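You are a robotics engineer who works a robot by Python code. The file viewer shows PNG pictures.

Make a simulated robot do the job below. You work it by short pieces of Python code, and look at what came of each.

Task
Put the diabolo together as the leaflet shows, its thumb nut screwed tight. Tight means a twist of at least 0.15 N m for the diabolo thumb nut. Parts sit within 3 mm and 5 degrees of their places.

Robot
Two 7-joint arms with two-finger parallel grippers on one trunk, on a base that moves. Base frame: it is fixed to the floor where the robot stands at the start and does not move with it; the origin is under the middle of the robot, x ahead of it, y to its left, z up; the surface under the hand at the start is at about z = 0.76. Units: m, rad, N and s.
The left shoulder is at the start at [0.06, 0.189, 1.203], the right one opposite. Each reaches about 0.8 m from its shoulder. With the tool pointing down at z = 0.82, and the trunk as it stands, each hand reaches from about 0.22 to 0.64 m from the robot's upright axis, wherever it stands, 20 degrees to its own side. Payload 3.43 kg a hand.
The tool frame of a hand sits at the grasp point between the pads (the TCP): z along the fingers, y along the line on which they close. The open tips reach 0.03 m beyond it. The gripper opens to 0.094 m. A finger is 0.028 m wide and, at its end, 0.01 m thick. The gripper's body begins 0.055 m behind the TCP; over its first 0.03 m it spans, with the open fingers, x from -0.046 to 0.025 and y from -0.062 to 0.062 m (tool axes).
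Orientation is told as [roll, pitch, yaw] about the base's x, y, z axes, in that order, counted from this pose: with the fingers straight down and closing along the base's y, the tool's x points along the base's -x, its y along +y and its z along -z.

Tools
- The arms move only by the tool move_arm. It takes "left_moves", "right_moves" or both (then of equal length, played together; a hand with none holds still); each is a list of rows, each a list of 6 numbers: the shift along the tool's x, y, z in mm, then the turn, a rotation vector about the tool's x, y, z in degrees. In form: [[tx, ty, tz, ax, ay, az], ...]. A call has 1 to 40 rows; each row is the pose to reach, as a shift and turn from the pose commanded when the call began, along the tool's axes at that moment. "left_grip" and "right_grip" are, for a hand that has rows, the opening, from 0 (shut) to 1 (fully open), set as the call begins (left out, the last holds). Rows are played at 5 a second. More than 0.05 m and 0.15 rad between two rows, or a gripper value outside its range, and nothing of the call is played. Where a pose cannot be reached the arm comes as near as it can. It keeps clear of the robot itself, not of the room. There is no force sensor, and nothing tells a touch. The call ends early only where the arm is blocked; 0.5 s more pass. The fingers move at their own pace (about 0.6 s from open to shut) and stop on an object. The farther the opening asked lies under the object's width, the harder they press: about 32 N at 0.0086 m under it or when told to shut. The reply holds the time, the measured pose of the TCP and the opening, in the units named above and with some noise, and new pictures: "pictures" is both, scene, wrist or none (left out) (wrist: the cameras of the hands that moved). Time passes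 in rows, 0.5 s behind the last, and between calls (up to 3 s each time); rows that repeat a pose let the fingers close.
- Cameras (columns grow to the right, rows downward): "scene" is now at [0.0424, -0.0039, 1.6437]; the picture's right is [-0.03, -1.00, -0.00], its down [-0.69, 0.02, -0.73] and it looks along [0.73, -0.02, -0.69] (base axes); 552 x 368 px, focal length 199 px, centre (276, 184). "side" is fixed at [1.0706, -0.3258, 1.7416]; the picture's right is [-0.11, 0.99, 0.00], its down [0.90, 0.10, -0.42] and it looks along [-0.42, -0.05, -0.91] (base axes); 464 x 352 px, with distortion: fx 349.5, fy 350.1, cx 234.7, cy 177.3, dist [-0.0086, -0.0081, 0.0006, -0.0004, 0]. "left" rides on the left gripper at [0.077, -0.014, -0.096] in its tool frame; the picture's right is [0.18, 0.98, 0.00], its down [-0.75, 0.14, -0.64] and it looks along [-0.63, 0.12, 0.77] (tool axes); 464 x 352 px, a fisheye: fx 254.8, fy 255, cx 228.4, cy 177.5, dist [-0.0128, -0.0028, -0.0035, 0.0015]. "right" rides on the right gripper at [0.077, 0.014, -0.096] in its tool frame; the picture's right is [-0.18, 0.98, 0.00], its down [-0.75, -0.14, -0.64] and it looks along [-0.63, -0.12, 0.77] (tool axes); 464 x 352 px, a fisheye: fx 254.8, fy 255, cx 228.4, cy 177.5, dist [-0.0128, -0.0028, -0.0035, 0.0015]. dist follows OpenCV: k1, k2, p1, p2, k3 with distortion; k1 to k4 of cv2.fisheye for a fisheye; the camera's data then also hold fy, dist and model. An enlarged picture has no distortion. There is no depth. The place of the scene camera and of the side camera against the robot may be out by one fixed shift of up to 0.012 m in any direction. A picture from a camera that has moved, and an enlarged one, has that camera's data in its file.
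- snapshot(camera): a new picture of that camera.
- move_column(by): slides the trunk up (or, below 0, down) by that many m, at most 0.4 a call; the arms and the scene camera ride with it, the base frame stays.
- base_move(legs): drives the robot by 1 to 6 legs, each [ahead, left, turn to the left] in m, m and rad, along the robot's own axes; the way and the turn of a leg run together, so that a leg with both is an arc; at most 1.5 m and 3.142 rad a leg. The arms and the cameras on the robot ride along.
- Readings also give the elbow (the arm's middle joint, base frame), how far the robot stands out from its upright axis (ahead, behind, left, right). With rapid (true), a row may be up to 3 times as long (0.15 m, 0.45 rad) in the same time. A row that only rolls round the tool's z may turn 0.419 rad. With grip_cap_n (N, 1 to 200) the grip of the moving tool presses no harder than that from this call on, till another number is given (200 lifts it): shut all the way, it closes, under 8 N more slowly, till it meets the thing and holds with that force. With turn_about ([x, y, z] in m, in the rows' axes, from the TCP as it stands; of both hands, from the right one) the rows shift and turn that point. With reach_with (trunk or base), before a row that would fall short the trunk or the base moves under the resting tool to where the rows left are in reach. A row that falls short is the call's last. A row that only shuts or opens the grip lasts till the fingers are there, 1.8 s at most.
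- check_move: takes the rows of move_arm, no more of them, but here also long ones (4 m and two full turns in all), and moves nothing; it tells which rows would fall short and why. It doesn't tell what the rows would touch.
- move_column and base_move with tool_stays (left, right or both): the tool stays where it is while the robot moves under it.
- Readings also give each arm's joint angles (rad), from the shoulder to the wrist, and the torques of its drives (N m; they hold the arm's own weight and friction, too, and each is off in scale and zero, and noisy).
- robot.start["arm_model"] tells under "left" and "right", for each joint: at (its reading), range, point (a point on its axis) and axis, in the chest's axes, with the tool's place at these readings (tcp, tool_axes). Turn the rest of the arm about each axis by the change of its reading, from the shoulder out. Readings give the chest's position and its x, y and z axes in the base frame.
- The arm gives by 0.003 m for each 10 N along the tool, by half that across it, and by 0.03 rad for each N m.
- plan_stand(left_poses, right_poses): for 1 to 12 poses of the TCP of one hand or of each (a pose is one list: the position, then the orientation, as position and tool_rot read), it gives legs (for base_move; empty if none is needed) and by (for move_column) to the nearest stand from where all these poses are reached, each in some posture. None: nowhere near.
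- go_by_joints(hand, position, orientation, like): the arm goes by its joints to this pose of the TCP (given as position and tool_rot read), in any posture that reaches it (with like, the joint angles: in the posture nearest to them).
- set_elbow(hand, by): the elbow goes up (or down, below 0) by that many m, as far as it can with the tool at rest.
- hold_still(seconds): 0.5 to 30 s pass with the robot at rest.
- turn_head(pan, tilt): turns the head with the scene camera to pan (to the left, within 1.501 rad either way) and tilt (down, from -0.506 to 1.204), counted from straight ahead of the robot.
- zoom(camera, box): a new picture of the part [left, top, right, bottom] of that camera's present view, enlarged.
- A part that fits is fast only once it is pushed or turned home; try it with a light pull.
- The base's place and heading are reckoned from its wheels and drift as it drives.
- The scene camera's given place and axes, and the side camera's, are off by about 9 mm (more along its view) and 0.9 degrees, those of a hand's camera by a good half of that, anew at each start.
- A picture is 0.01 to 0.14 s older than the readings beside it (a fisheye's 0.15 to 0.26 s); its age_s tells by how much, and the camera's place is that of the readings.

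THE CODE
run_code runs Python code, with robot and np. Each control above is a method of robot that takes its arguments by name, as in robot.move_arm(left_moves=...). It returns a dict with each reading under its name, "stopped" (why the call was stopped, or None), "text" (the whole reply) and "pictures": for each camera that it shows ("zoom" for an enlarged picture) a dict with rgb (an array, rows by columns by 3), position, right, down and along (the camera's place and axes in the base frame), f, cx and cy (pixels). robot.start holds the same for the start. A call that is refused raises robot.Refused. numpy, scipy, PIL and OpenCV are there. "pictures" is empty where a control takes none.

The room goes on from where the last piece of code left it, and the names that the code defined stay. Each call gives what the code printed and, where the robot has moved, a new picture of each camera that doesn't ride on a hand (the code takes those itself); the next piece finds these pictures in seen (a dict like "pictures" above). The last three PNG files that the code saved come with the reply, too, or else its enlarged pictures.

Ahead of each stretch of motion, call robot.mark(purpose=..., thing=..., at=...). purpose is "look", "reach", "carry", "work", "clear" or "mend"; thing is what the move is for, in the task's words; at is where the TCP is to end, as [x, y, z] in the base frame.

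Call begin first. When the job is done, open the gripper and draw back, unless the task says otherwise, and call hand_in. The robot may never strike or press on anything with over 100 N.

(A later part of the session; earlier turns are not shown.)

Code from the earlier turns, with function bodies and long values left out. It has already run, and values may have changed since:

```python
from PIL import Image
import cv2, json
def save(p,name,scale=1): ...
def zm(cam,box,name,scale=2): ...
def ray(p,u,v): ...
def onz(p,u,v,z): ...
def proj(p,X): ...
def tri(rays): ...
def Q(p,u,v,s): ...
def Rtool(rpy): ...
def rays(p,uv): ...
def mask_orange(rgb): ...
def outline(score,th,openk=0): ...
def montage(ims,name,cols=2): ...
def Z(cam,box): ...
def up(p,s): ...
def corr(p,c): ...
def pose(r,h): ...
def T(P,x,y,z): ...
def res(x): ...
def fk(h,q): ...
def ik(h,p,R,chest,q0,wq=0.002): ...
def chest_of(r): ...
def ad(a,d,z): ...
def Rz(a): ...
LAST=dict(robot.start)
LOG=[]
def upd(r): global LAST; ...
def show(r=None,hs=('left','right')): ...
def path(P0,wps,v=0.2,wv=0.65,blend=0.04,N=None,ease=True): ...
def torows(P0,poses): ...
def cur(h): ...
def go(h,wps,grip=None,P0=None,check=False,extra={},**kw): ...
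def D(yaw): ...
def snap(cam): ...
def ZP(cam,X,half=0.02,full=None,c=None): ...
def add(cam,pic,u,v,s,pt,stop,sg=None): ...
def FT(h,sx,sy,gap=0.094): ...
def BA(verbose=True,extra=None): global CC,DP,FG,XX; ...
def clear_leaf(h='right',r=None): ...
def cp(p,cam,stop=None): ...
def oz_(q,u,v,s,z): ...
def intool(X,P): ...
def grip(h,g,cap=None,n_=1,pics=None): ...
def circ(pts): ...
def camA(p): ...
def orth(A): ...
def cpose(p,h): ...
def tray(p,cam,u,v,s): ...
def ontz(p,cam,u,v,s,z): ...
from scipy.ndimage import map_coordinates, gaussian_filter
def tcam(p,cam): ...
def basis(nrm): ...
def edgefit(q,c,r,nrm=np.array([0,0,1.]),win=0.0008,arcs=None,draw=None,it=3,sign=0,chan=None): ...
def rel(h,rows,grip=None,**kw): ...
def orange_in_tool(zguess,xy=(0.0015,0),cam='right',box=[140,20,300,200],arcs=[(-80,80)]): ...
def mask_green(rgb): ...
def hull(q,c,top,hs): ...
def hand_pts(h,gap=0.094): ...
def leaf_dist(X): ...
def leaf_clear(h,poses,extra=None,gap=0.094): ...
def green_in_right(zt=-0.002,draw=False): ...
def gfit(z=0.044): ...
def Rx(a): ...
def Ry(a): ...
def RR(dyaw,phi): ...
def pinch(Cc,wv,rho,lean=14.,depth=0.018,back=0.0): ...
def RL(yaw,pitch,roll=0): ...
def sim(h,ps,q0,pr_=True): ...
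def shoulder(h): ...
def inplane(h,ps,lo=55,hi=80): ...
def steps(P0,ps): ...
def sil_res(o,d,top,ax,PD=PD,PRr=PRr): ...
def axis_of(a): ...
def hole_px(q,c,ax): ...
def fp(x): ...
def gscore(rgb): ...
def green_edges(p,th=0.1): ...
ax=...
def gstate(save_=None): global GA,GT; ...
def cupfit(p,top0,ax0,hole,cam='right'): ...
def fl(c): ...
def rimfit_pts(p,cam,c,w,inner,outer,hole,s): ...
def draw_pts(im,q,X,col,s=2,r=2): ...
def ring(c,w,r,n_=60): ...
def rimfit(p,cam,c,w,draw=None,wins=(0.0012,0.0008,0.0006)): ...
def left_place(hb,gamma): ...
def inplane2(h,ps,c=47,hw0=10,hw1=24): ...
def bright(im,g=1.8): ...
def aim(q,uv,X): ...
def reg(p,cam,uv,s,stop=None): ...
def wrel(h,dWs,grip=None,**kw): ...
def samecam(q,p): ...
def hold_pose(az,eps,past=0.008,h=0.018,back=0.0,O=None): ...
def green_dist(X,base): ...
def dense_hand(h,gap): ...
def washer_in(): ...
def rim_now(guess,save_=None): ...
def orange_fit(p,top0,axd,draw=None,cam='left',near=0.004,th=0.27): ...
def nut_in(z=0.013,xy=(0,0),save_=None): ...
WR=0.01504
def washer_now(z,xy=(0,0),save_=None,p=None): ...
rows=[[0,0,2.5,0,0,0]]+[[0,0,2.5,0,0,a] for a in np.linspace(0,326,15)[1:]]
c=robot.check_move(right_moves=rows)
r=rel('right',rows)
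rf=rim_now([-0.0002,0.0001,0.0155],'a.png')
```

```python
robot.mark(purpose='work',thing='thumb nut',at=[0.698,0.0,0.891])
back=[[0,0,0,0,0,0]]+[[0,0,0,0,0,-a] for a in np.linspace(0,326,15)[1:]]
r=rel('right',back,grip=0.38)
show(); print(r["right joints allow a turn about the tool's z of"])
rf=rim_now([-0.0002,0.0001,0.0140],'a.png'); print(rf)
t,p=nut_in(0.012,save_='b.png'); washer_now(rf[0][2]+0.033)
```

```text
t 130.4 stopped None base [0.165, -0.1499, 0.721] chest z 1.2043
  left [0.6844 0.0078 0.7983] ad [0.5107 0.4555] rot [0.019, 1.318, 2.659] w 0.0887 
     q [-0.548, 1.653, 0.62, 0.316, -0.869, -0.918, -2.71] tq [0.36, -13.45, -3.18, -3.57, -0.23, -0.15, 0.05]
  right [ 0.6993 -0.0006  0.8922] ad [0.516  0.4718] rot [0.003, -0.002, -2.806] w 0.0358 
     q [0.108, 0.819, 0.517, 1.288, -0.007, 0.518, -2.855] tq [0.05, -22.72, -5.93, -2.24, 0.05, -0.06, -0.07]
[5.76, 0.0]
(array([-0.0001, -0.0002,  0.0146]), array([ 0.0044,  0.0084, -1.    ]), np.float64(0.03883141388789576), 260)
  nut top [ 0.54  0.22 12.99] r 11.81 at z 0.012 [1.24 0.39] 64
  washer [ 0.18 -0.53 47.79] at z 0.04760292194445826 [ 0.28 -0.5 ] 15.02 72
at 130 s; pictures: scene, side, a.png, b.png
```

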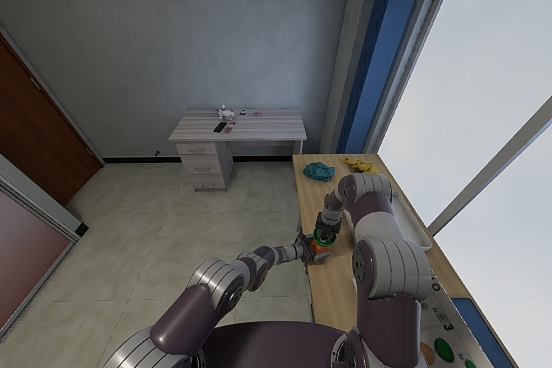

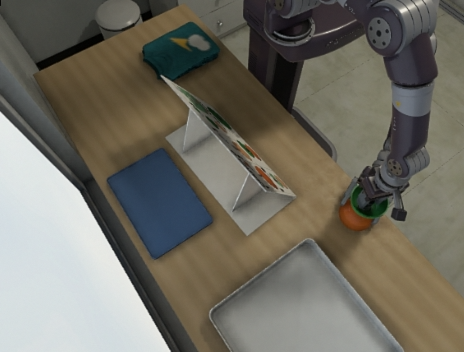

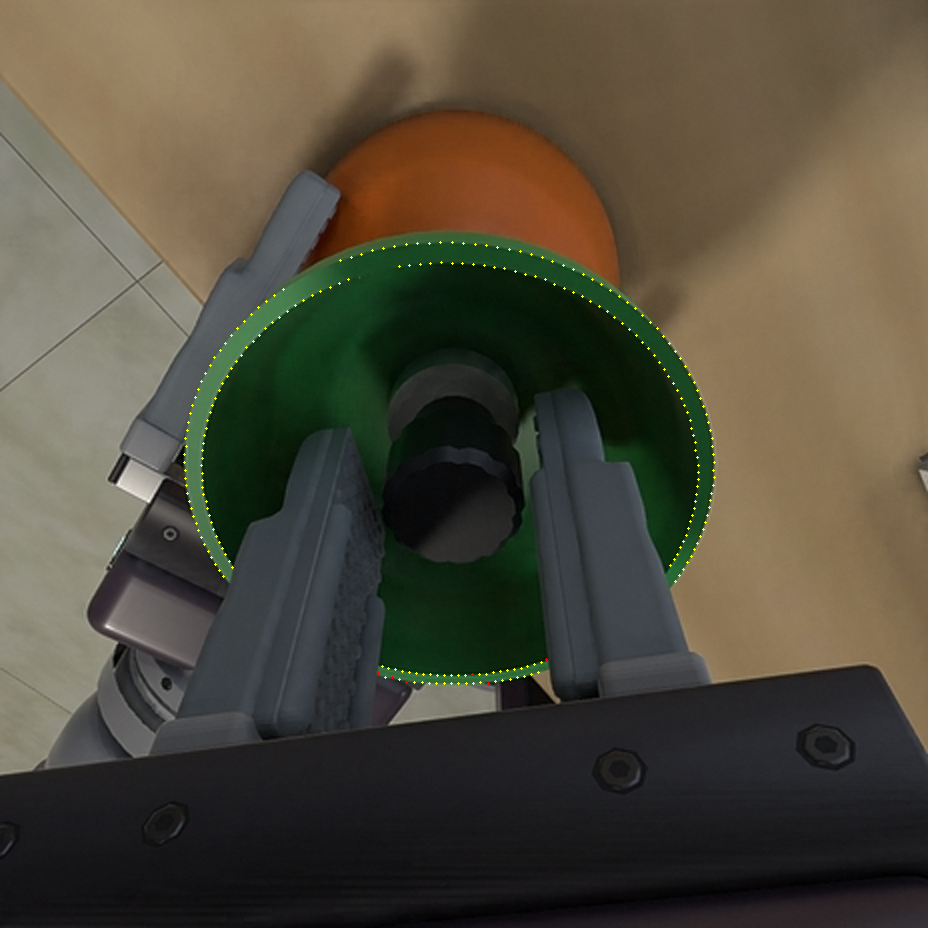

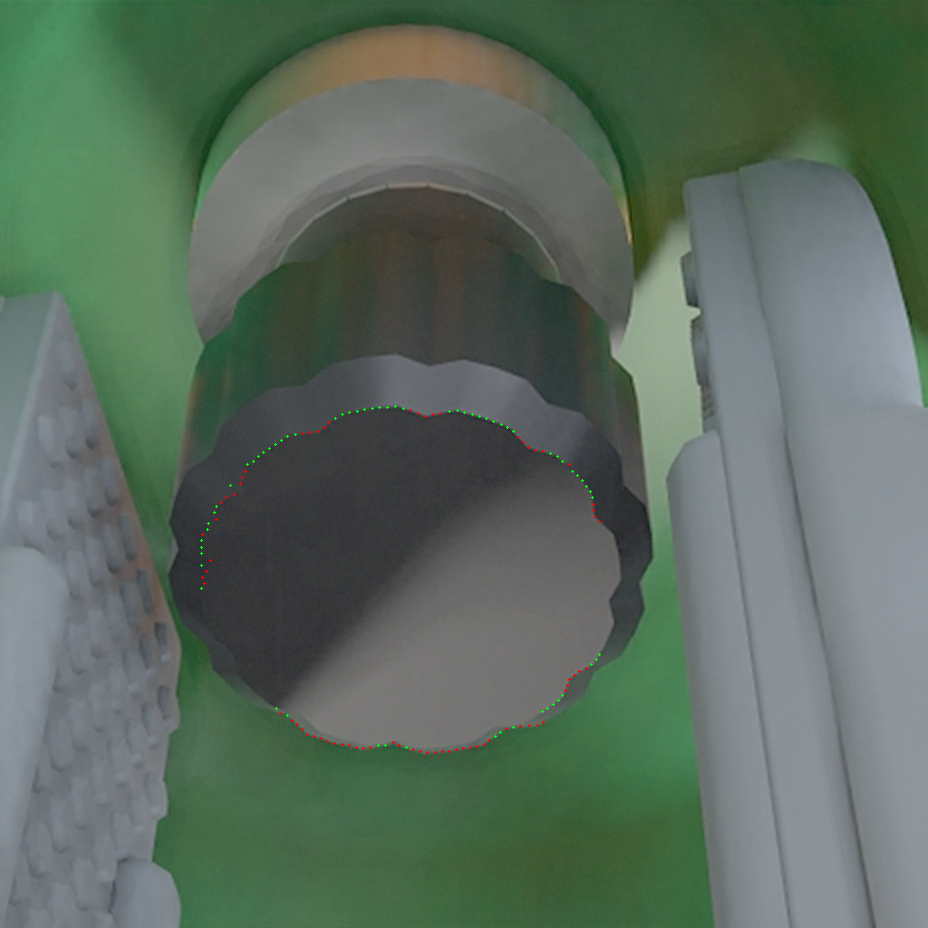

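```python
def neck_now(z,xy=(0,0),p=None,draw=None):
    p=p or Z('right',[180,100,270,190]); q=tcam(p,'right')
    f=edgefit(q,np.r_[xy,z],0.0102,win=0.0006,arcs=[(-55,45)],draw=draw); return f[0],f[1]
def stroke(dz,ang=326,cap=None):
    A=np.linspace(0,ang,int(np.ceil(ang/23.5))+1)[1:]
    kw={} if cap is None else {'grip_cap_n':cap}
    try:
        return rel('right',[[0]*6]+[[0,0,dz*a/ang,0,0,a] for a in A],grip=0.0,**kw)
    except robot.Refused as ex:
        print('refused',str(ex)[:200])
        return rel('right',[[0]*6,[0,0,dz,0,0,0]]+[[0,0,dz,0,0,a] for a in A],grip=0.0,**kw)
robot.mark(purpose='work',thing='thumb nut',at=[0.699,0.0,0.891])
r=stroke(1.0)
show(); print(r["right joints allow a turn about the tool's z of"])
rf=rim_now([-0.0002,0.0001,0.0138],'a.png'); print(rf)
t,p=nut_in(0.013,save_='b.png'); washer_now(rf[0][2]+0.033)
```

```text
t 134.3 stopped None base [0.165, -0.1499, 0.721] chest z 1.2043
  left [0.6834 0.0072 0.7984] ad [0.5095 0.4553] rot [0.019, 1.317, 2.658] w 0.0886 
     q [-0.548, 1.651, 0.618, 0.318, -0.873, -0.916, -2.709] tq [0.31, -13.47, -2.61, -3.78, -0.02, -0.12, -0.14]
  right [ 0.698  -0.0004  0.8914] ad [0.5152 0.4707] rot [0.003, 0.005, -2.217] w 0.0265 
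     q [0.11, 0.812, 0.531, 1.285, -0.002, 0.51, 2.829] tq [-0.15, -22.41, -5.83, -2.0, 0.09, 0.26, -0.07]
[0.175, -5.76]
(array([ 0.0004, -0.0001,  0.0137]), array([ 0.0075,  0.0059, -1.    ]), np.float64(0.04472085383041418), 261)
  nut top [ 0.95  0.23 12.75] r 11.94 at z 0.013 [0.77 0.19] 71
  washer [ 0.34 -0.21 47.13] at z 0.046697542408073 [ 0.57 -0.15] 15.0 65
at 134 s; pictures: scene, side, a.png, b.png
```

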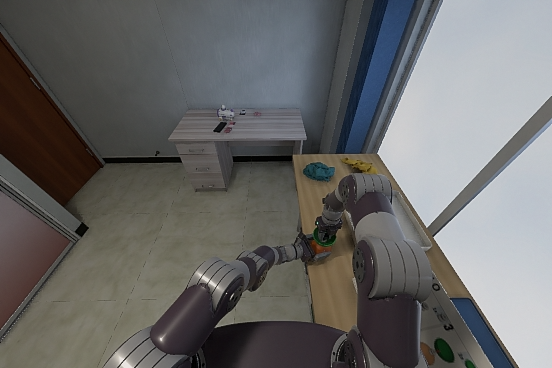

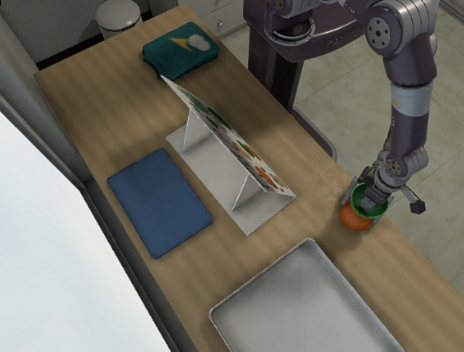

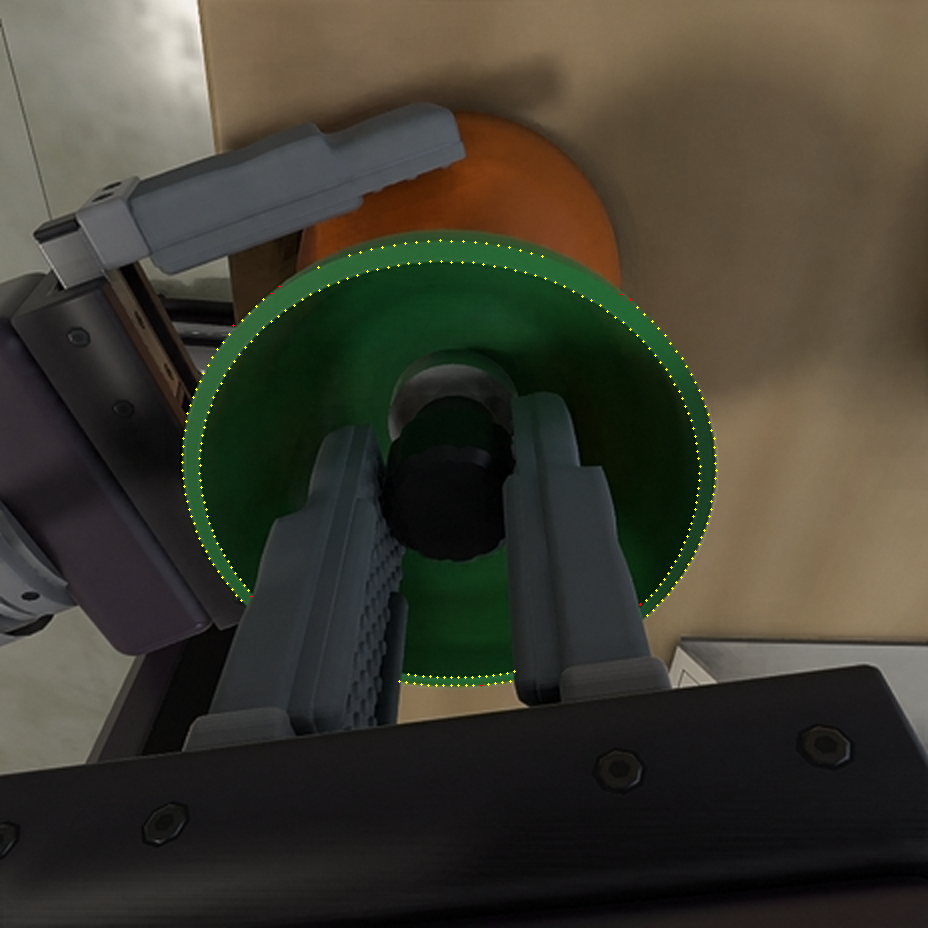

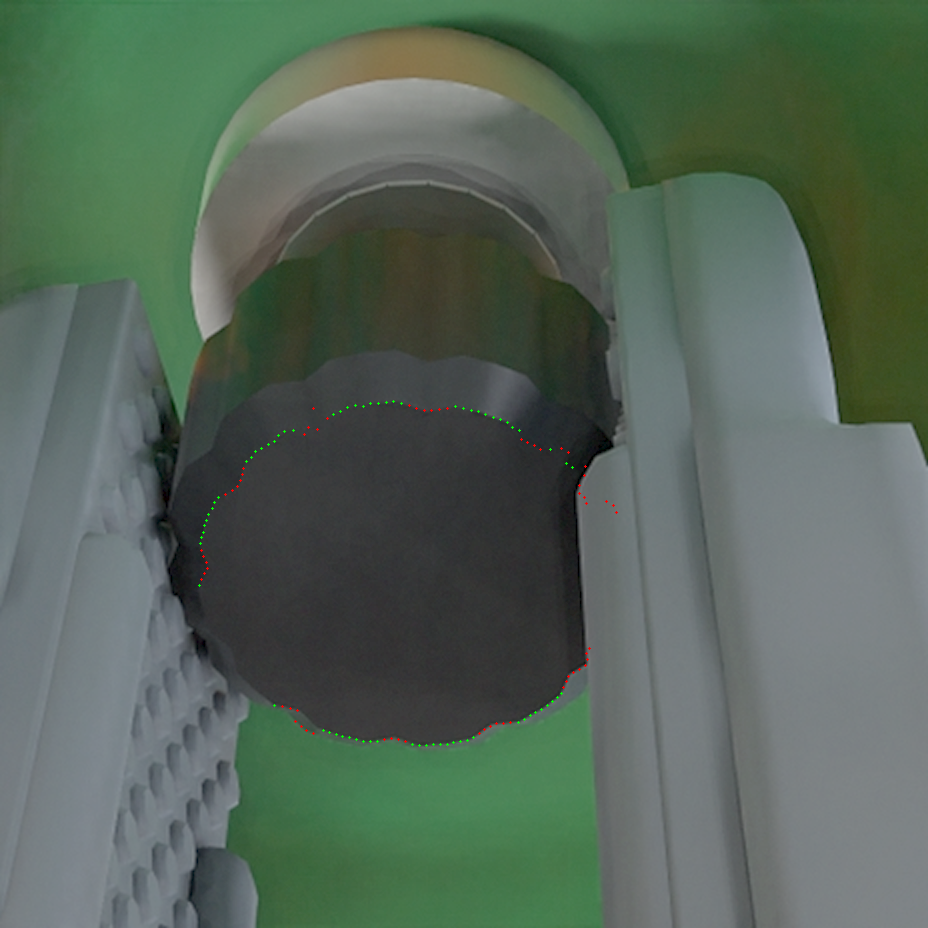

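```python
def zcyl(q,px,axy,rad):
    o,d=rays(q,px); oo=o[:2]-axy; A=(d[:,:2]**2).sum(1); B=d[:,:2]@oo; C=oo@oo-rad**2
    s=(-B-np.sqrt(np.maximum(B*B-A*C,0)))/A; return np.median(o[2]+s*d[:,2])
GAP=[4.2]; RZ=[0.0137]
def gap_now(dz=0.0,save_=None,rimsave=None,g=None):
    rf=rim_now([0.0001,0.0,RZ[-1]-dz],rimsave); RZ.append(rf[0][2]); axy=rf[0][:2]
    p=Z('right',[180,100,270,190]); q=tcam(p,'right'); im=bright(up(p,2)); zw=rf[0][2]+0.0331; g=GAP[-1]*1e-3-dz if g is None else g
    fw=edgefit(q,np.r_[axy+[0.0002,-0.0002],zw],WR,win=0.0008,arcs=[(-60,50)],it=2); fw=edgefit(q,fw[0],fw[1],win=0.0004,arcs=[(-60,50)],it=1,draw=im)
    fn=edgefit(q,np.r_[fw[0][:2]+[-0.0005,0.0002],zw-max(g,0)],0.0102,win=0.0009,arcs=[(-50,40)],it=1,sign=1,draw=im)
    sel=lambda f:f[4][np.abs(f[4][:,0]-208)<35]
    a=zcyl(q,sel(fw),axy,WR); b=zcyl(q,sel(fn),axy,0.010); GAP.append((a-b)*1000)
    print('  rim',np.round(rf[0]*1000,2),np.round(rf[1][:2],4),'washer z %.2f neck z %.2f gap %.2f'%(a*1000,b*1000,GAP[-1]),'j7',LAST['right_joint angles'][6],'tq',LAST['right_joint torques'],'w',LAST['right_gripper_width'])
    if save_: Image.fromarray(im).save(save_)
    return rf,p
def wind(ang=326,dxy=(0,0),dz=0):
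    A=np.linspace(0,ang,int(np.ceil(ang/23.5))+1)[1:]
    return rel('right',[[0]*6]+[[dxy[0]*a/ang,dxy[1]*a/ang,dz*a/ang,0,0,-a] for a in A],grip=0.38)
gap_now()
robot.mark(purpose='work',thing='thumb nut',at=[0.699,0.0,0.890])
r=wind(); gap_now(save_='a.png'); nut_in(0.013)
r=stroke(0.9); gap_now(0.0009,save_='b.png'); nut_in(0.013)
show()
```

```text
rim [ 0.36 -0.1  13.7 ] [0.0074 0.006 ] washer z 47.09 neck z 42.52 gap 4.57 j7 2.829 tq [-0.15, -22.41, -5.83, -2.0, 0.09, 0.26, -0.07] w 0.0265
  rim [ 0.16 -0.25 13.56] [0.0059 0.0068] washer z 47.08 neck z 42.87 gap 4.21 j7 -2.862 tq [0.2, -21.91, -6.26, -2.36, 0.06, 0.0, -0.06] w 0.0358
  nut top [ 1.85  0.39 11.02] r 12.12 at z 0.013 [0.44 0.04] 64
  rim [ 0.6  -0.07 12.72] [0.0046 0.0063] washer z 46.20 neck z 42.58 gap 3.62 j7 2.833 tq [-0.03, -23.0, -5.85, -1.87, 0.13, 0.08, -0.05] w 0.0268
  nut top [ 1.11  0.23 12.82] r 11.93 at z 0.013 [0.98 0.2 ] 70
t 141.9 stopped None base [0.165, -0.1499, 0.721] chest z 1.2043
  left [0.6834 0.0073 0.7985] ad [0.5096 0.4552] rot [0.015, 1.318, 2.656] w 0.0885 
     q [-0.548, 1.651, 0.62, 0.318, -0.871, -0.916, -2.71] tq [0.47, -13.13, -3.23, -3.43, -0.08, -0.09, -0.12]
  right [ 0.6985 -0.0005  0.8908] ad [0.5155 0.4712] rot [0.001, -0.001, -2.216] w 0.0268 
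     q [0.11, 0.813, 0.538, 1.274, -0.003, 0.515, 2.833] tq [-0.03, -23.0, -5.85, -1.87, 0.13, 0.08, -0.05]
at 142 s; pictures: scene, side, a.png, b.png
```

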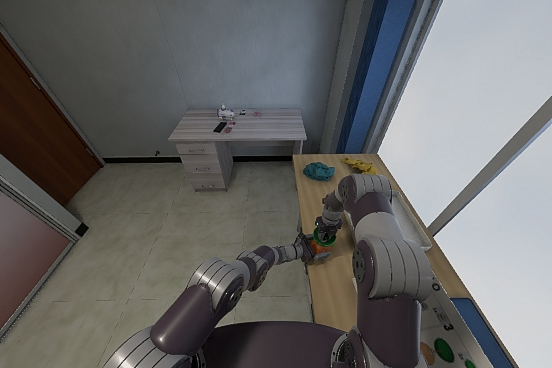

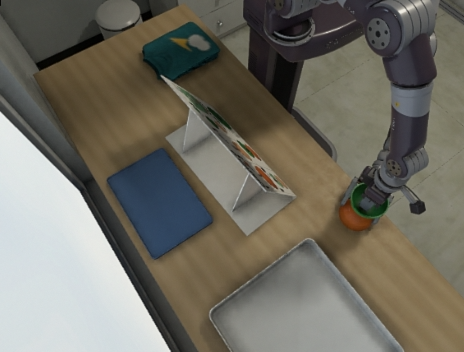

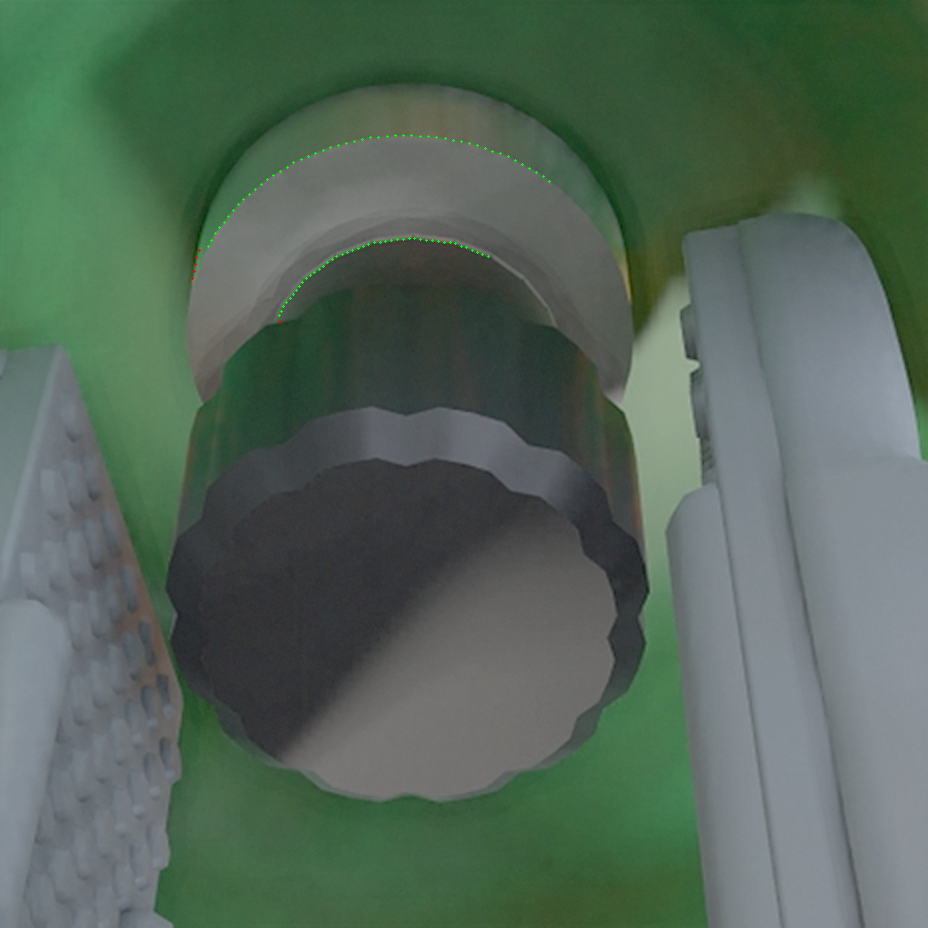

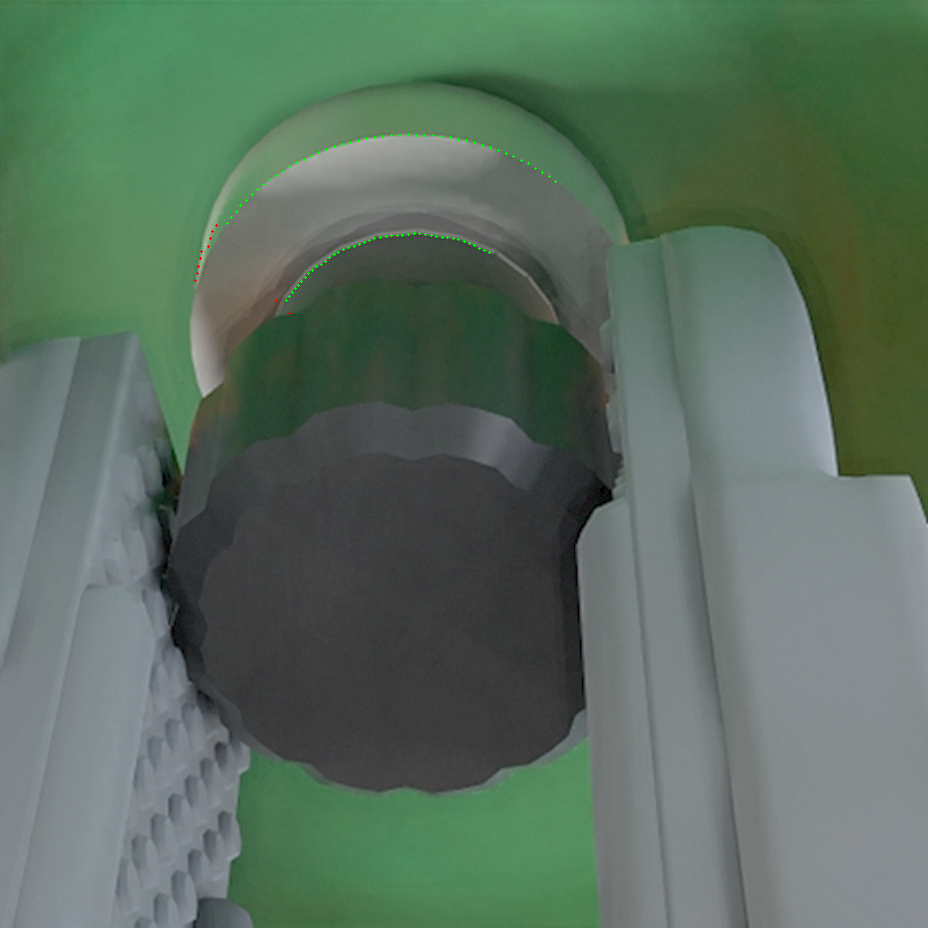

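```python
robot.mark(purpose='work',thing='thumb nut',at=[0.699,0.0,0.889])
for k in range(2):
    r=wind(); gap_now(save_='a.png')
    if r['stopped']: print(r['stopped']); break
    r=stroke(0.9); gap_now(0.0009,save_='b.png')
    if r['stopped']: print(r['stopped']); break
show()
```

```text
rim [ 0.59 -0.73 12.53] [0.0006 0.0043] washer z 46.25 neck z 42.93 gap 3.32 j7 -2.876 tq [0.56, -22.87, -5.87, -2.1, 0.11, -0.07, -0.11] w 0.0359
  rim [ 1.29 -0.06 11.9 ] [0.0023 0.0055] washer z 45.49 neck z 42.77 gap 2.73 j7 2.829 tq [-0.32, -23.9, -6.67, -2.88, 0.28, -0.74, -0.08] w 0.0269
  rim [ 0.27 -0.85 11.98] [0.0028 0.0037] washer z 45.65 neck z 43.22 gap 2.43 j7 -2.868 tq [-0.11, -22.02, -6.28, -2.26, 0.12, 0.02, -0.08] w 0.0356
  rim [ 0.79 -0.05 11.11] [0.003  0.0028] washer z 44.77 neck z 42.91 gap 1.86 j7 2.82 tq [-0.05, -22.93, -5.93, -2.08, 0.13, 0.16, -0.07] w 0.0271
t 157.2 stopped None base [0.165, -0.1499, 0.723] chest z 1.2043
  left [0.6833 0.0074 0.7987] ad [0.5096 0.4551] rot [0.01, 1.316, 2.652] w 0.0885 
     q [-0.548, 1.649, 0.62, 0.318, -0.871, -0.916, -2.712] tq [0.2, -13.25, -2.45, -3.26, 0.02, 0.01, -0.02]
  right [ 0.6978 -0.0006  0.8882] ad [0.5149 0.4708] rot [-0.004, 0.0, -2.212] w 0.0271 
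     q [0.112, 0.813, 0.546, 1.262, 0.003, 0.518, 2.82] tq [-0.05, -22.93, -5.93, -2.08, 0.13, 0.16, -0.07]
at 157 s; pictures: scene, side, a.png, b.png
```

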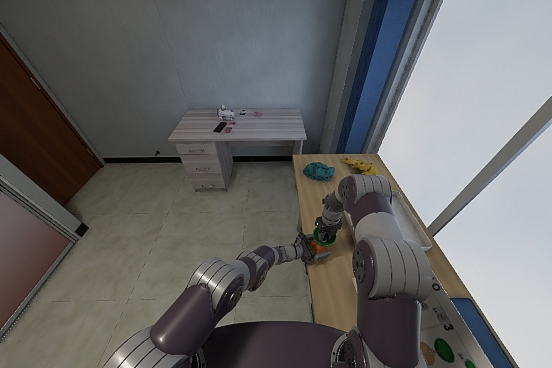

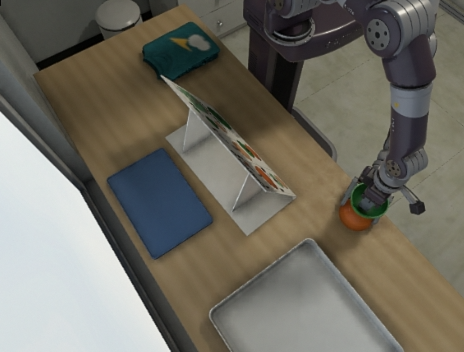

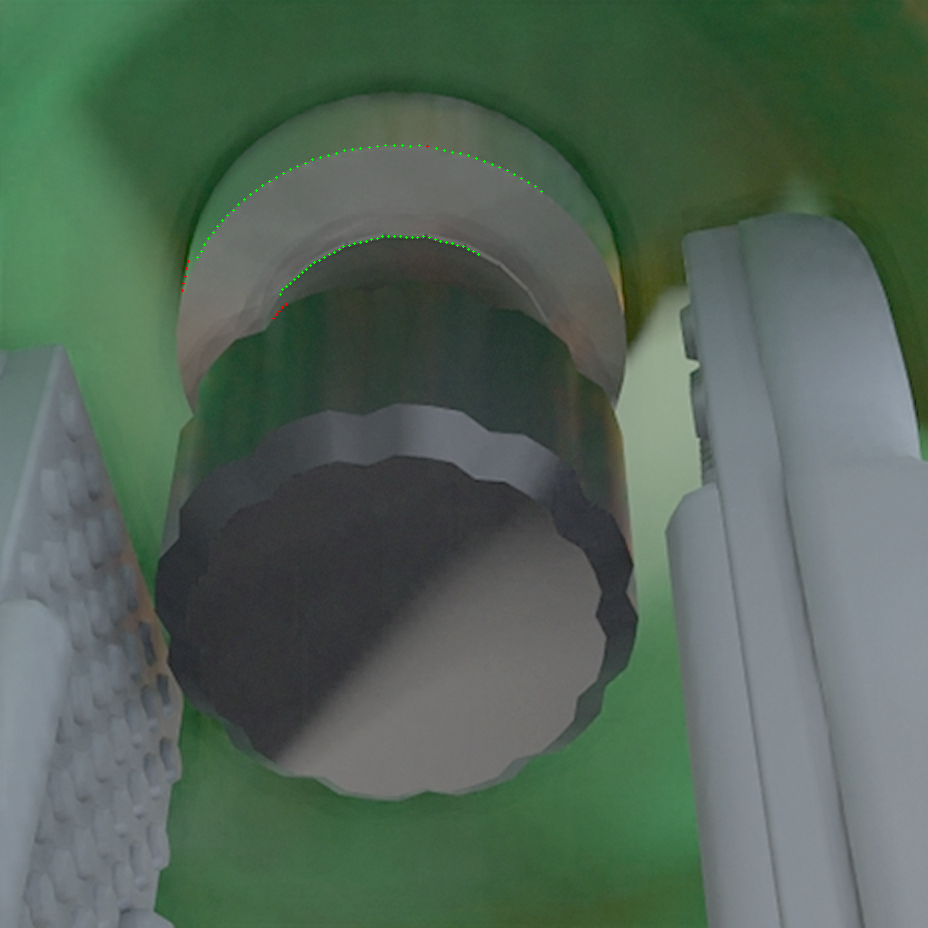

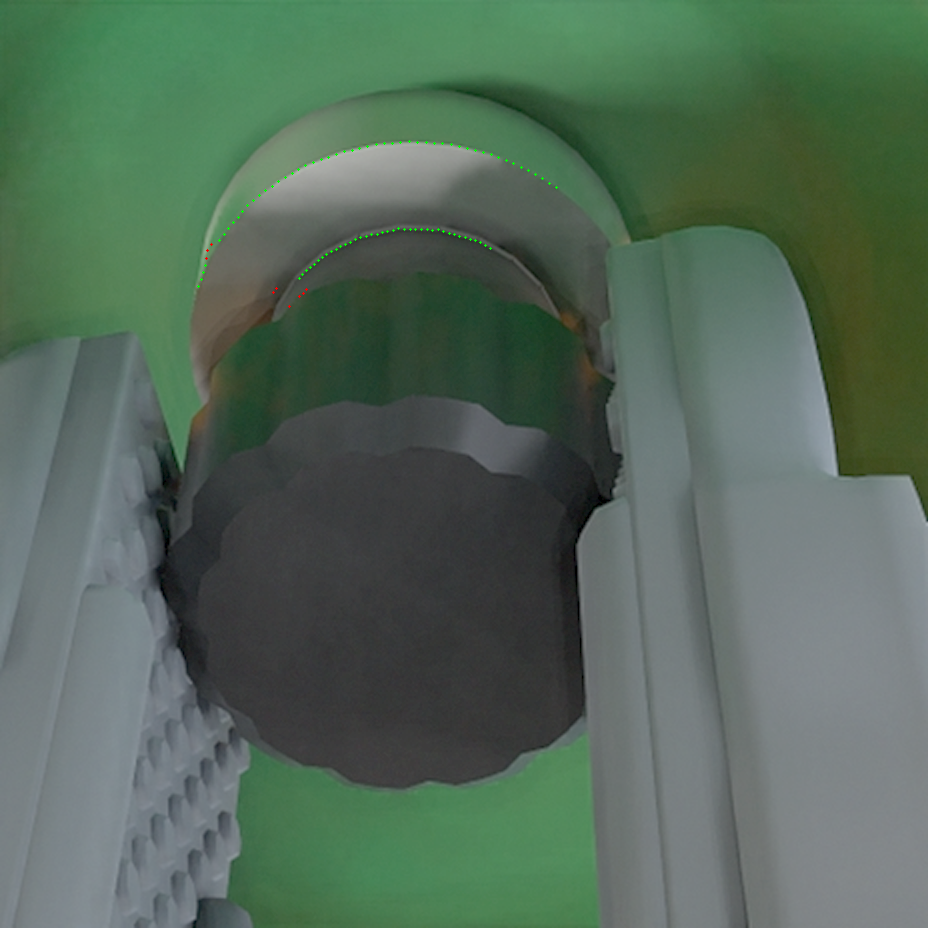

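```python
robot.mark(purpose='work',thing='thumb nut',at=[0.699,0.0,0.888])
r=wind(dxy=(0.45,-0.33)); rf,p0=gap_now(save_='a.png')
r=stroke(0.9); rf,p1=gap_now(0.0009,save_='b.png')
show()
s=robot.snapshot(camera='right'); print([k for k in s.keys()]); print(s['text'][:500])
```

```text
rim [ 0.21  0.68 11.03] [0.0045 0.0093] washer z 44.61 neck z 43.02 gap 1.59 j7 -2.855 tq [-0.04, -22.55, -6.12, -2.43, 0.12, -0.05, -0.03] w 0.0357
  rim [-0.12  0.05 10.02] [0.0063 0.008 ] washer z 43.55 neck z 42.23 gap 1.32 j7 2.831 tq [-0.15, -21.34, -5.98, -2.16, 0.07, 0.32, -0.02] w 0.0269
t 164.9 stopped None base [0.165, -0.1499, 0.721] chest z 1.2043
  left [0.6838 0.0078 0.7987] ad [0.5102 0.4551] rot [0.009, 1.316, 2.644] w 0.0879 
     q [-0.546, 1.646, 0.621, 0.319, -0.881, -0.918, -2.709] tq [0.66, -13.23, -2.68, -3.31, 0.15, 0.12, -0.04]
  right [ 0.6993 -0.0003  0.8879] ad [0.5162 0.4715] rot [0.003, 0.002, -2.208] w 0.0269 
     q [0.108, 0.813, 0.55, 1.262, -0.007, 0.511, 2.831] tq [-0.15, -21.34, -5.98, -2.16, 0.07, 0.32, -0.02]
['stopped', 'text', 'taken', 'pictures']
taken
at 165 s; pictures: scene, side, a.png, b.png
```

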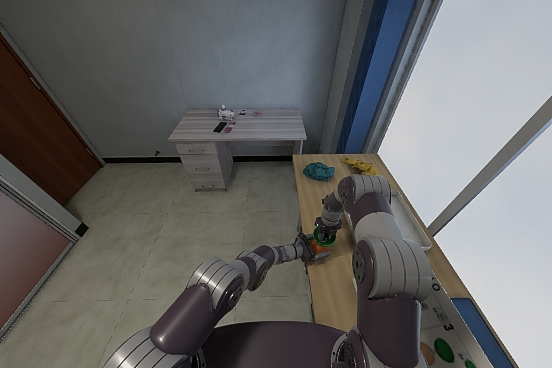

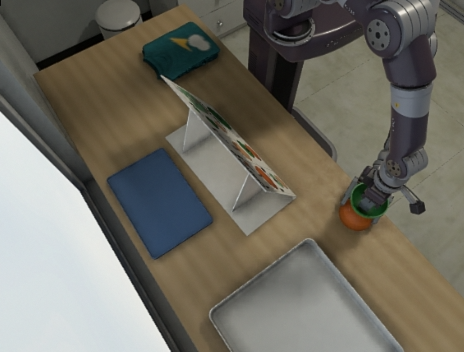

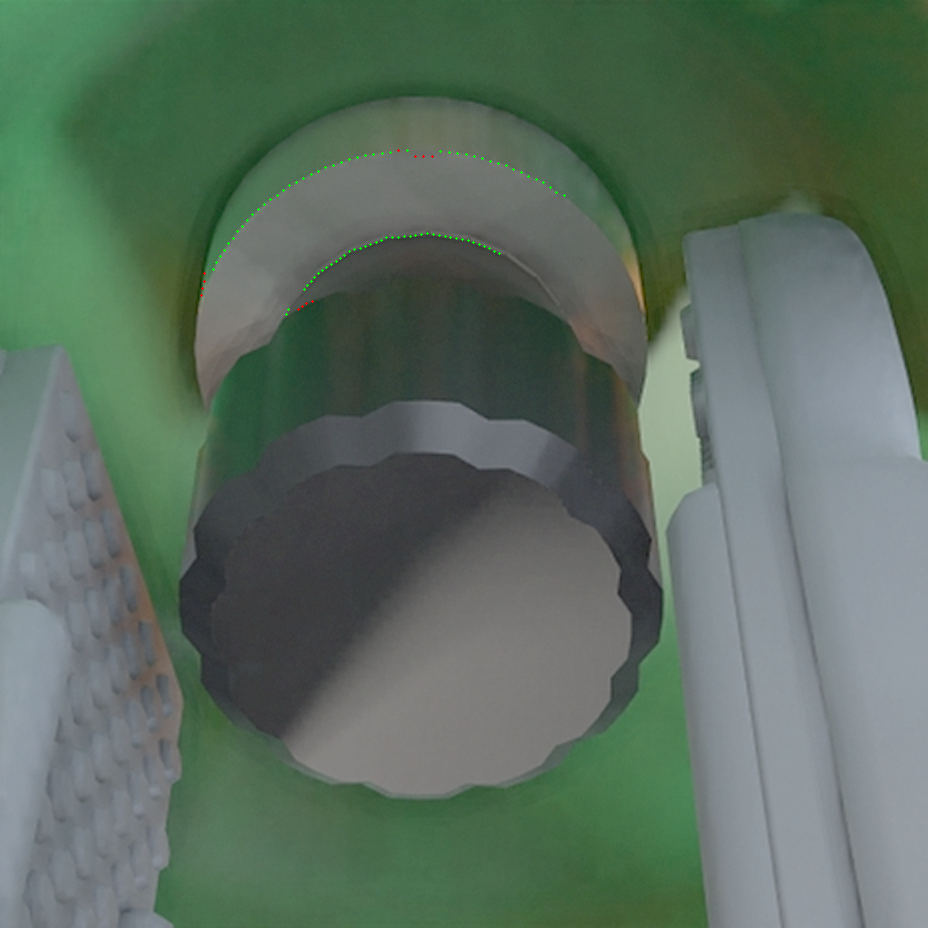

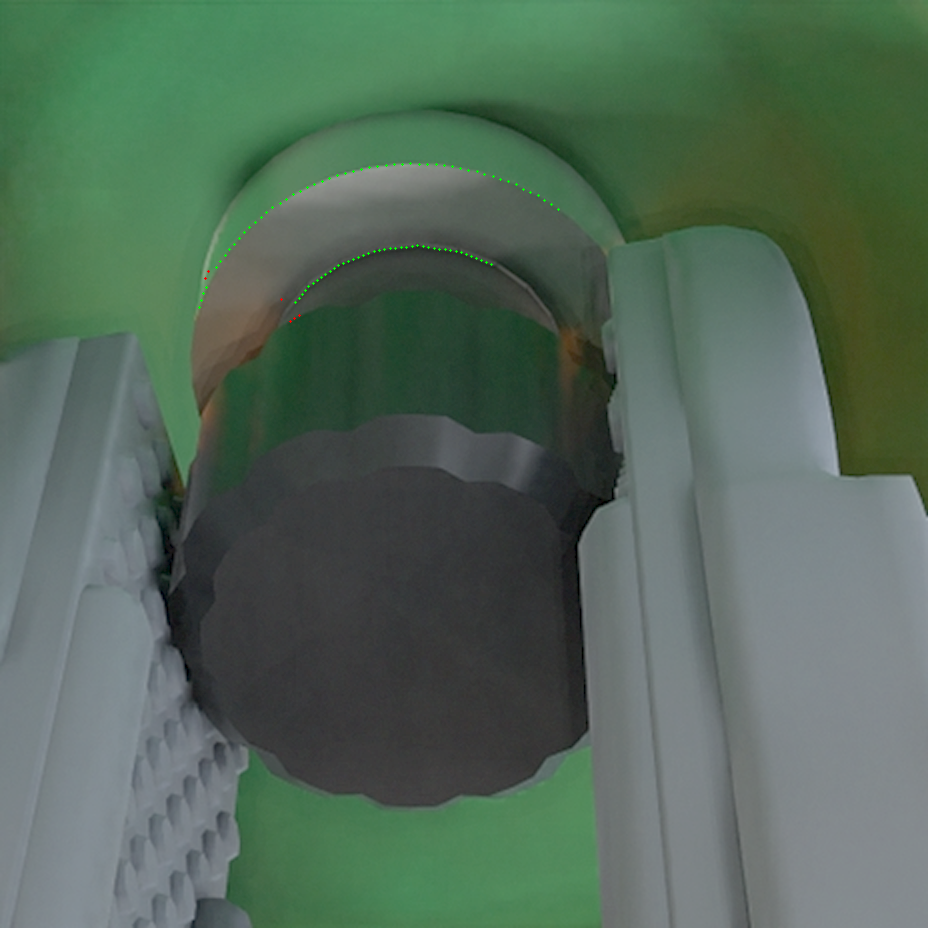

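```python
def tq(nn=4):
    T=[];TL=[]
    for i in range(nn):
        r=upd(robot.hold_still(seconds=0.5)); T.append(r['right_joint torques']); TL.append(r['left_joint torques'])
    T=np.array(T); TL=np.array(TL); print(' right tq',np.round(T.mean(0),3),'j7',T[:,6],'\n left tq',np.round(TL.mean(0),3),'w',r['left_gripper_width'],r['right_gripper_width']); return T
T=tq(3)
print([ (round(l['time'],1),l['right_joint torques'][6],l['left_gripper_width']) for l in LOG[-24:]])
pl2=Z('left',[100,30,360,290]); ps=Z('side',[330,170,410,240]); pr=Z('right',[100,30,350,280])
Image.fromarray(up(pl2,2)).save('a.png'); Image.fromarray(up(ps,2)).save('b.png')
pz=Z('right',[195,105,255,150]); Image.fromarray(bright(up(pz,2))).save('c.png')
```

```text
right tq [  0.09  -22.477  -5.877  -2.05    0.237   0.327  -0.06 ] j7 [-0.07 -0.09 -0.02] 
 left tq [  0.54  -12.947  -2.663  -3.707   0.18    0.09   -0.053] w 0.0879 0.0267
[(102.2, -0.1, 0.0281), (103.5, -0.09, 0.0281), (105.4, -0.07, 0.0281), (111.6, -0.09, 0.0941), (113.1, -0.14, 0.0891), (113.5, -0.1, 0.0891), (115.0, -0.07, 0.0891), (121.2, -0.09, 0.0888), (122.2, -0.03, 0.0888), (123.2, -0.06, 0.0888), (126.6, -0.07, 0.0887), (130.4, -0.07, 0.0887), (134.3, -0.07, 0.0886), (137.8, -0.06, 0.0886), (141.9, -0.05, 0.0885), (145.6, -0.11, 0.0885), (149.6, -0.08, 0.0885), (153.3, -0.08, 0.0885), (157.2, -0.07, 0.0885), (160.8, -0.03, 0.0885), (164.9, -0.02, 0.0879), (165.4, -0.07, 0.0879), (165.9, -0.09, 0.0879), (166.4, -0.02, 0.0879)]
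at 166 s; pictures: scene, side, a.png, b.png, c.png
```

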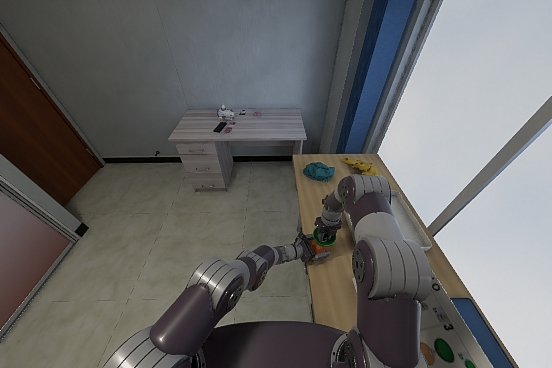

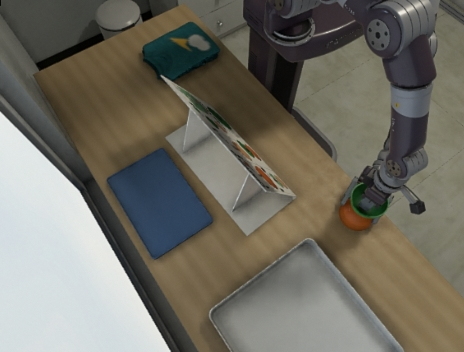

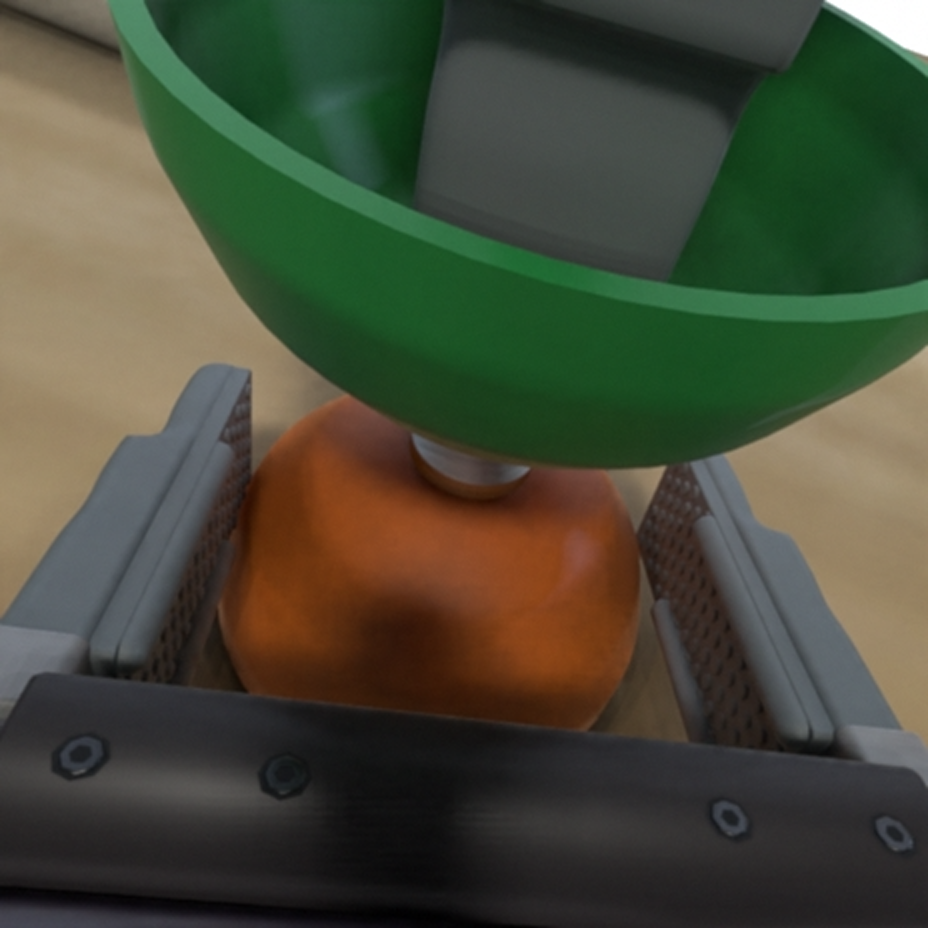

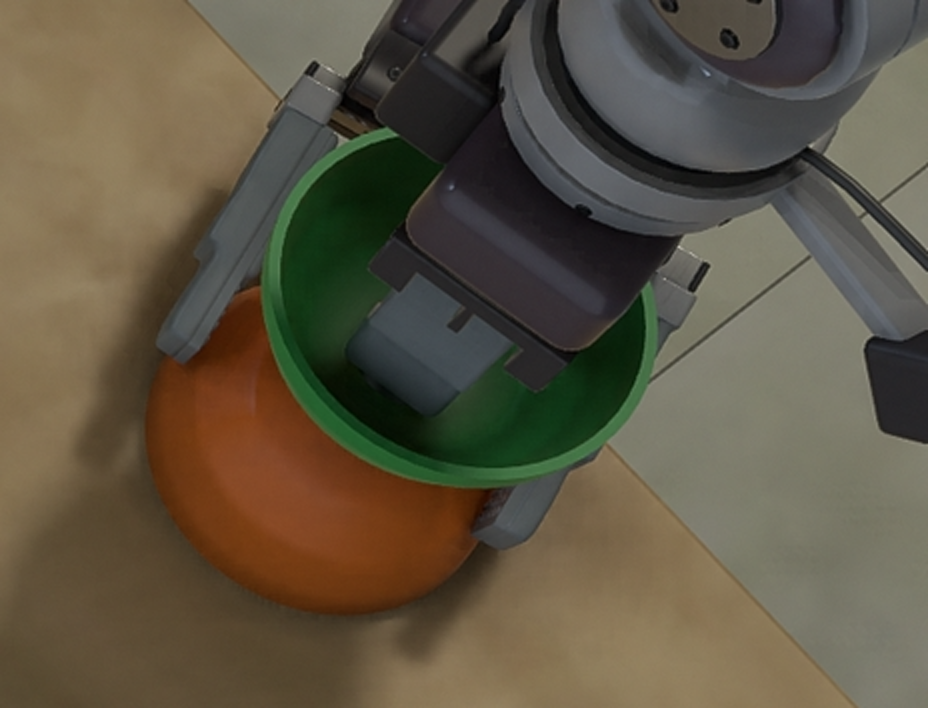

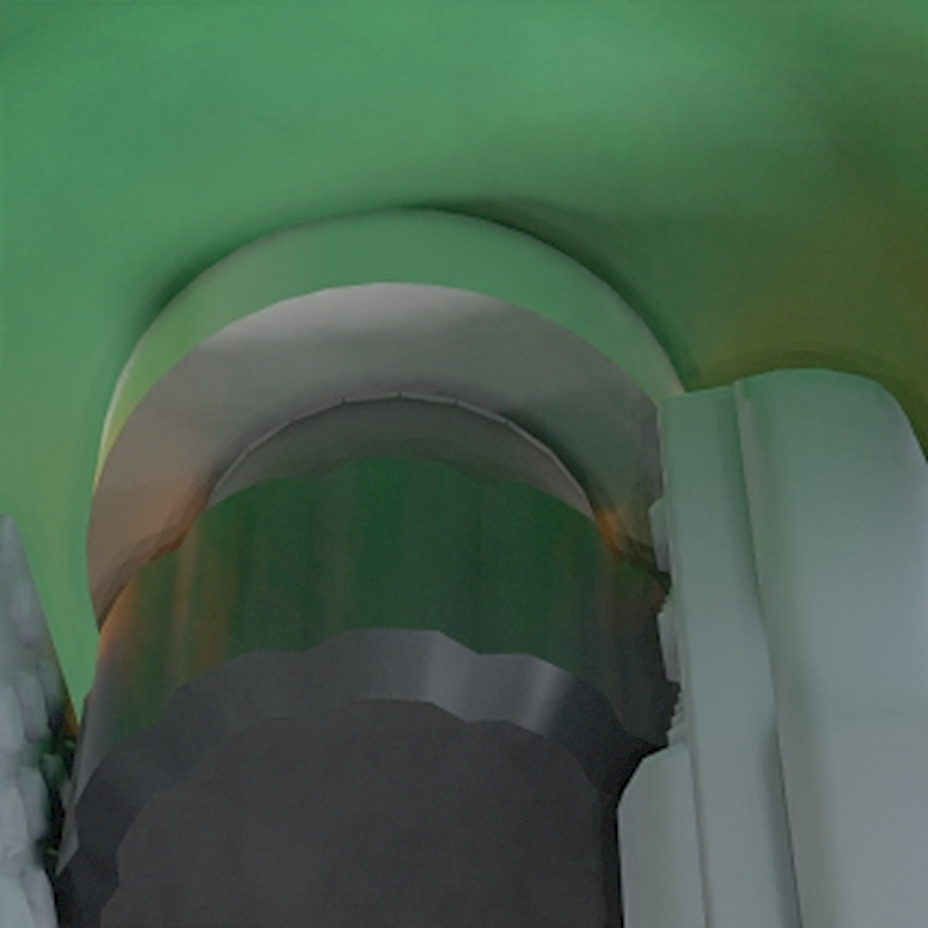

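```python
import matplotlib
matplotlib.use('Agg')
import matplotlib.pyplot as plt
def prof(p,zw,axy):
    q=tcam(p,'right'); g=q['rgb'].astype(float)
    fw=edgefit(q,np.r_[axy,zw],WR,win=0.0008,arcs=[(-60,50)],it=2); fw=edgefit(q,fw[0],fw[1],win=0.0004,arcs=[(-60,50)],it=1)
    c=fw[0].copy(); dirv=q['position'][:2]-c[:2]; a0=np.arctan2(dirv[1],dirv[0]); c[:2]+=dirv/np.linalg.norm(dirv)*(fw[1]-WR)
    rr=np.linspace(0.007,0.0165,400); out=[]
    for t in a0+np.radians(np.arange(-14,14.1,1)):
        uv=proj(q,c+np.outer(rr,[np.cos(t),np.sin(t),0])); out.append(map_coordinates(g.mean(2),[uv[:,1]-.5,uv[:,0]-.5],order=3))
    return rr*1000,np.mean(out,0)
fig,ax=plt.subplots(figsize=(11,7))
for nm,pp,zw,axy in (('stroke3 end 3.62',p,0.0462,(0.0008,-0.0002)),('before last 1.59',p0,0.0446,(0.0004,0.0005)),('after last',p1,0.04355,(0.0,-0.0001)),('now hi',pz,0.04355,(0.0,-0.0001))):
    rr,v=prof(pp,zw,np.array(axy)); ax.plot(rr,v/np.median(v[250:300]),label=nm)
ax.legend(); ax.grid(); ax.set_xticks(np.arange(7,16.6,0.5)); fig.savefig('a.png')
print(tcam(p1,'right')['position'])
```

```text
Traceback (most recent call last):
  File "code101", line 1, in <module>
    import matplotlib
ModuleNotFoundError: No module named 'matplotlib'
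at 166 s; pictures: none, as the robot has not moved
```

```python
def prof(p,zw,axy):
    q=tcam(p,'right'); g=q['rgb'].astype(float)
    fw=edgefit(q,np.r_[axy,zw],WR,win=0.0008,arcs=[(-60,50)],it=2); fw=edgefit(q,fw[0],fw[1],win=0.0004,arcs=[(-60,50)],it=1)
    c=fw[0].copy(); dirv=q['position'][:2]-c[:2]; a0=np.arctan2(dirv[1],dirv[0]); c[:2]+=dirv/np.linalg.norm(dirv)*(fw[1]-WR)
    rr=np.linspace(0.007,0.0165,400); out=[]
    for t in a0+np.radians(np.arange(-14,14.1,1)):
        uv=proj(q,c+np.outer(rr,[np.cos(t),np.sin(t),0])); out.append(map_coordinates(g.mean(2),[uv[:,1]-.5,uv[:,0]-.5],order=3))
    return rr*1000,np.mean(out,0)
def plotp(items,name):
    W,H=1200,700; im=np.full((H,W,3),255,np.uint8); X=lambda r:int((r-7)/9.5*(W-40)+20); Y=lambda v:int(H-30-v/1.6*(H-60))
    for r_ in np.arange(7,16.6,0.5): cv2.line(im,(X(r_),0),(X(r_),H-25),(220,220,220),1); cv2.putText(im,'%.1f'%r_,(X(r_)-15,H-8),0,0.45,(0,0,0),1)
    for k,(nm,pp,zw,axy) in enumerate(items):
        col=[(255,0,0),(0,160,0),(0,0,255),(0,0,0),(200,0,200),(0,170,170)][k]; rr,v=prof(pp,zw,np.array(axy)); v=v/np.median(v[250:300])
        cv2.polylines(im,[np.array([[X(a),Y(b)] for a,b in zip(rr,v)],np.int32)],False,col,2); cv2.putText(im,nm,(30,30+25*k),0,0.7,col,2)
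    Image.fromarray(im).save(name)
IT=[('before last',p0,0.0446,(0.0004,0.0005)),('after last',p1,0.04355,(0.0,-0.0001)),('now hi',pz,0.04355,(0.0,-0.0001))]
plotp(IT,'a.png')
print(tcam(p1,'right')['position'])
```

```text
[ 0.0829  0.0201 -0.1027]
at 166 s; pictures: a.png
```

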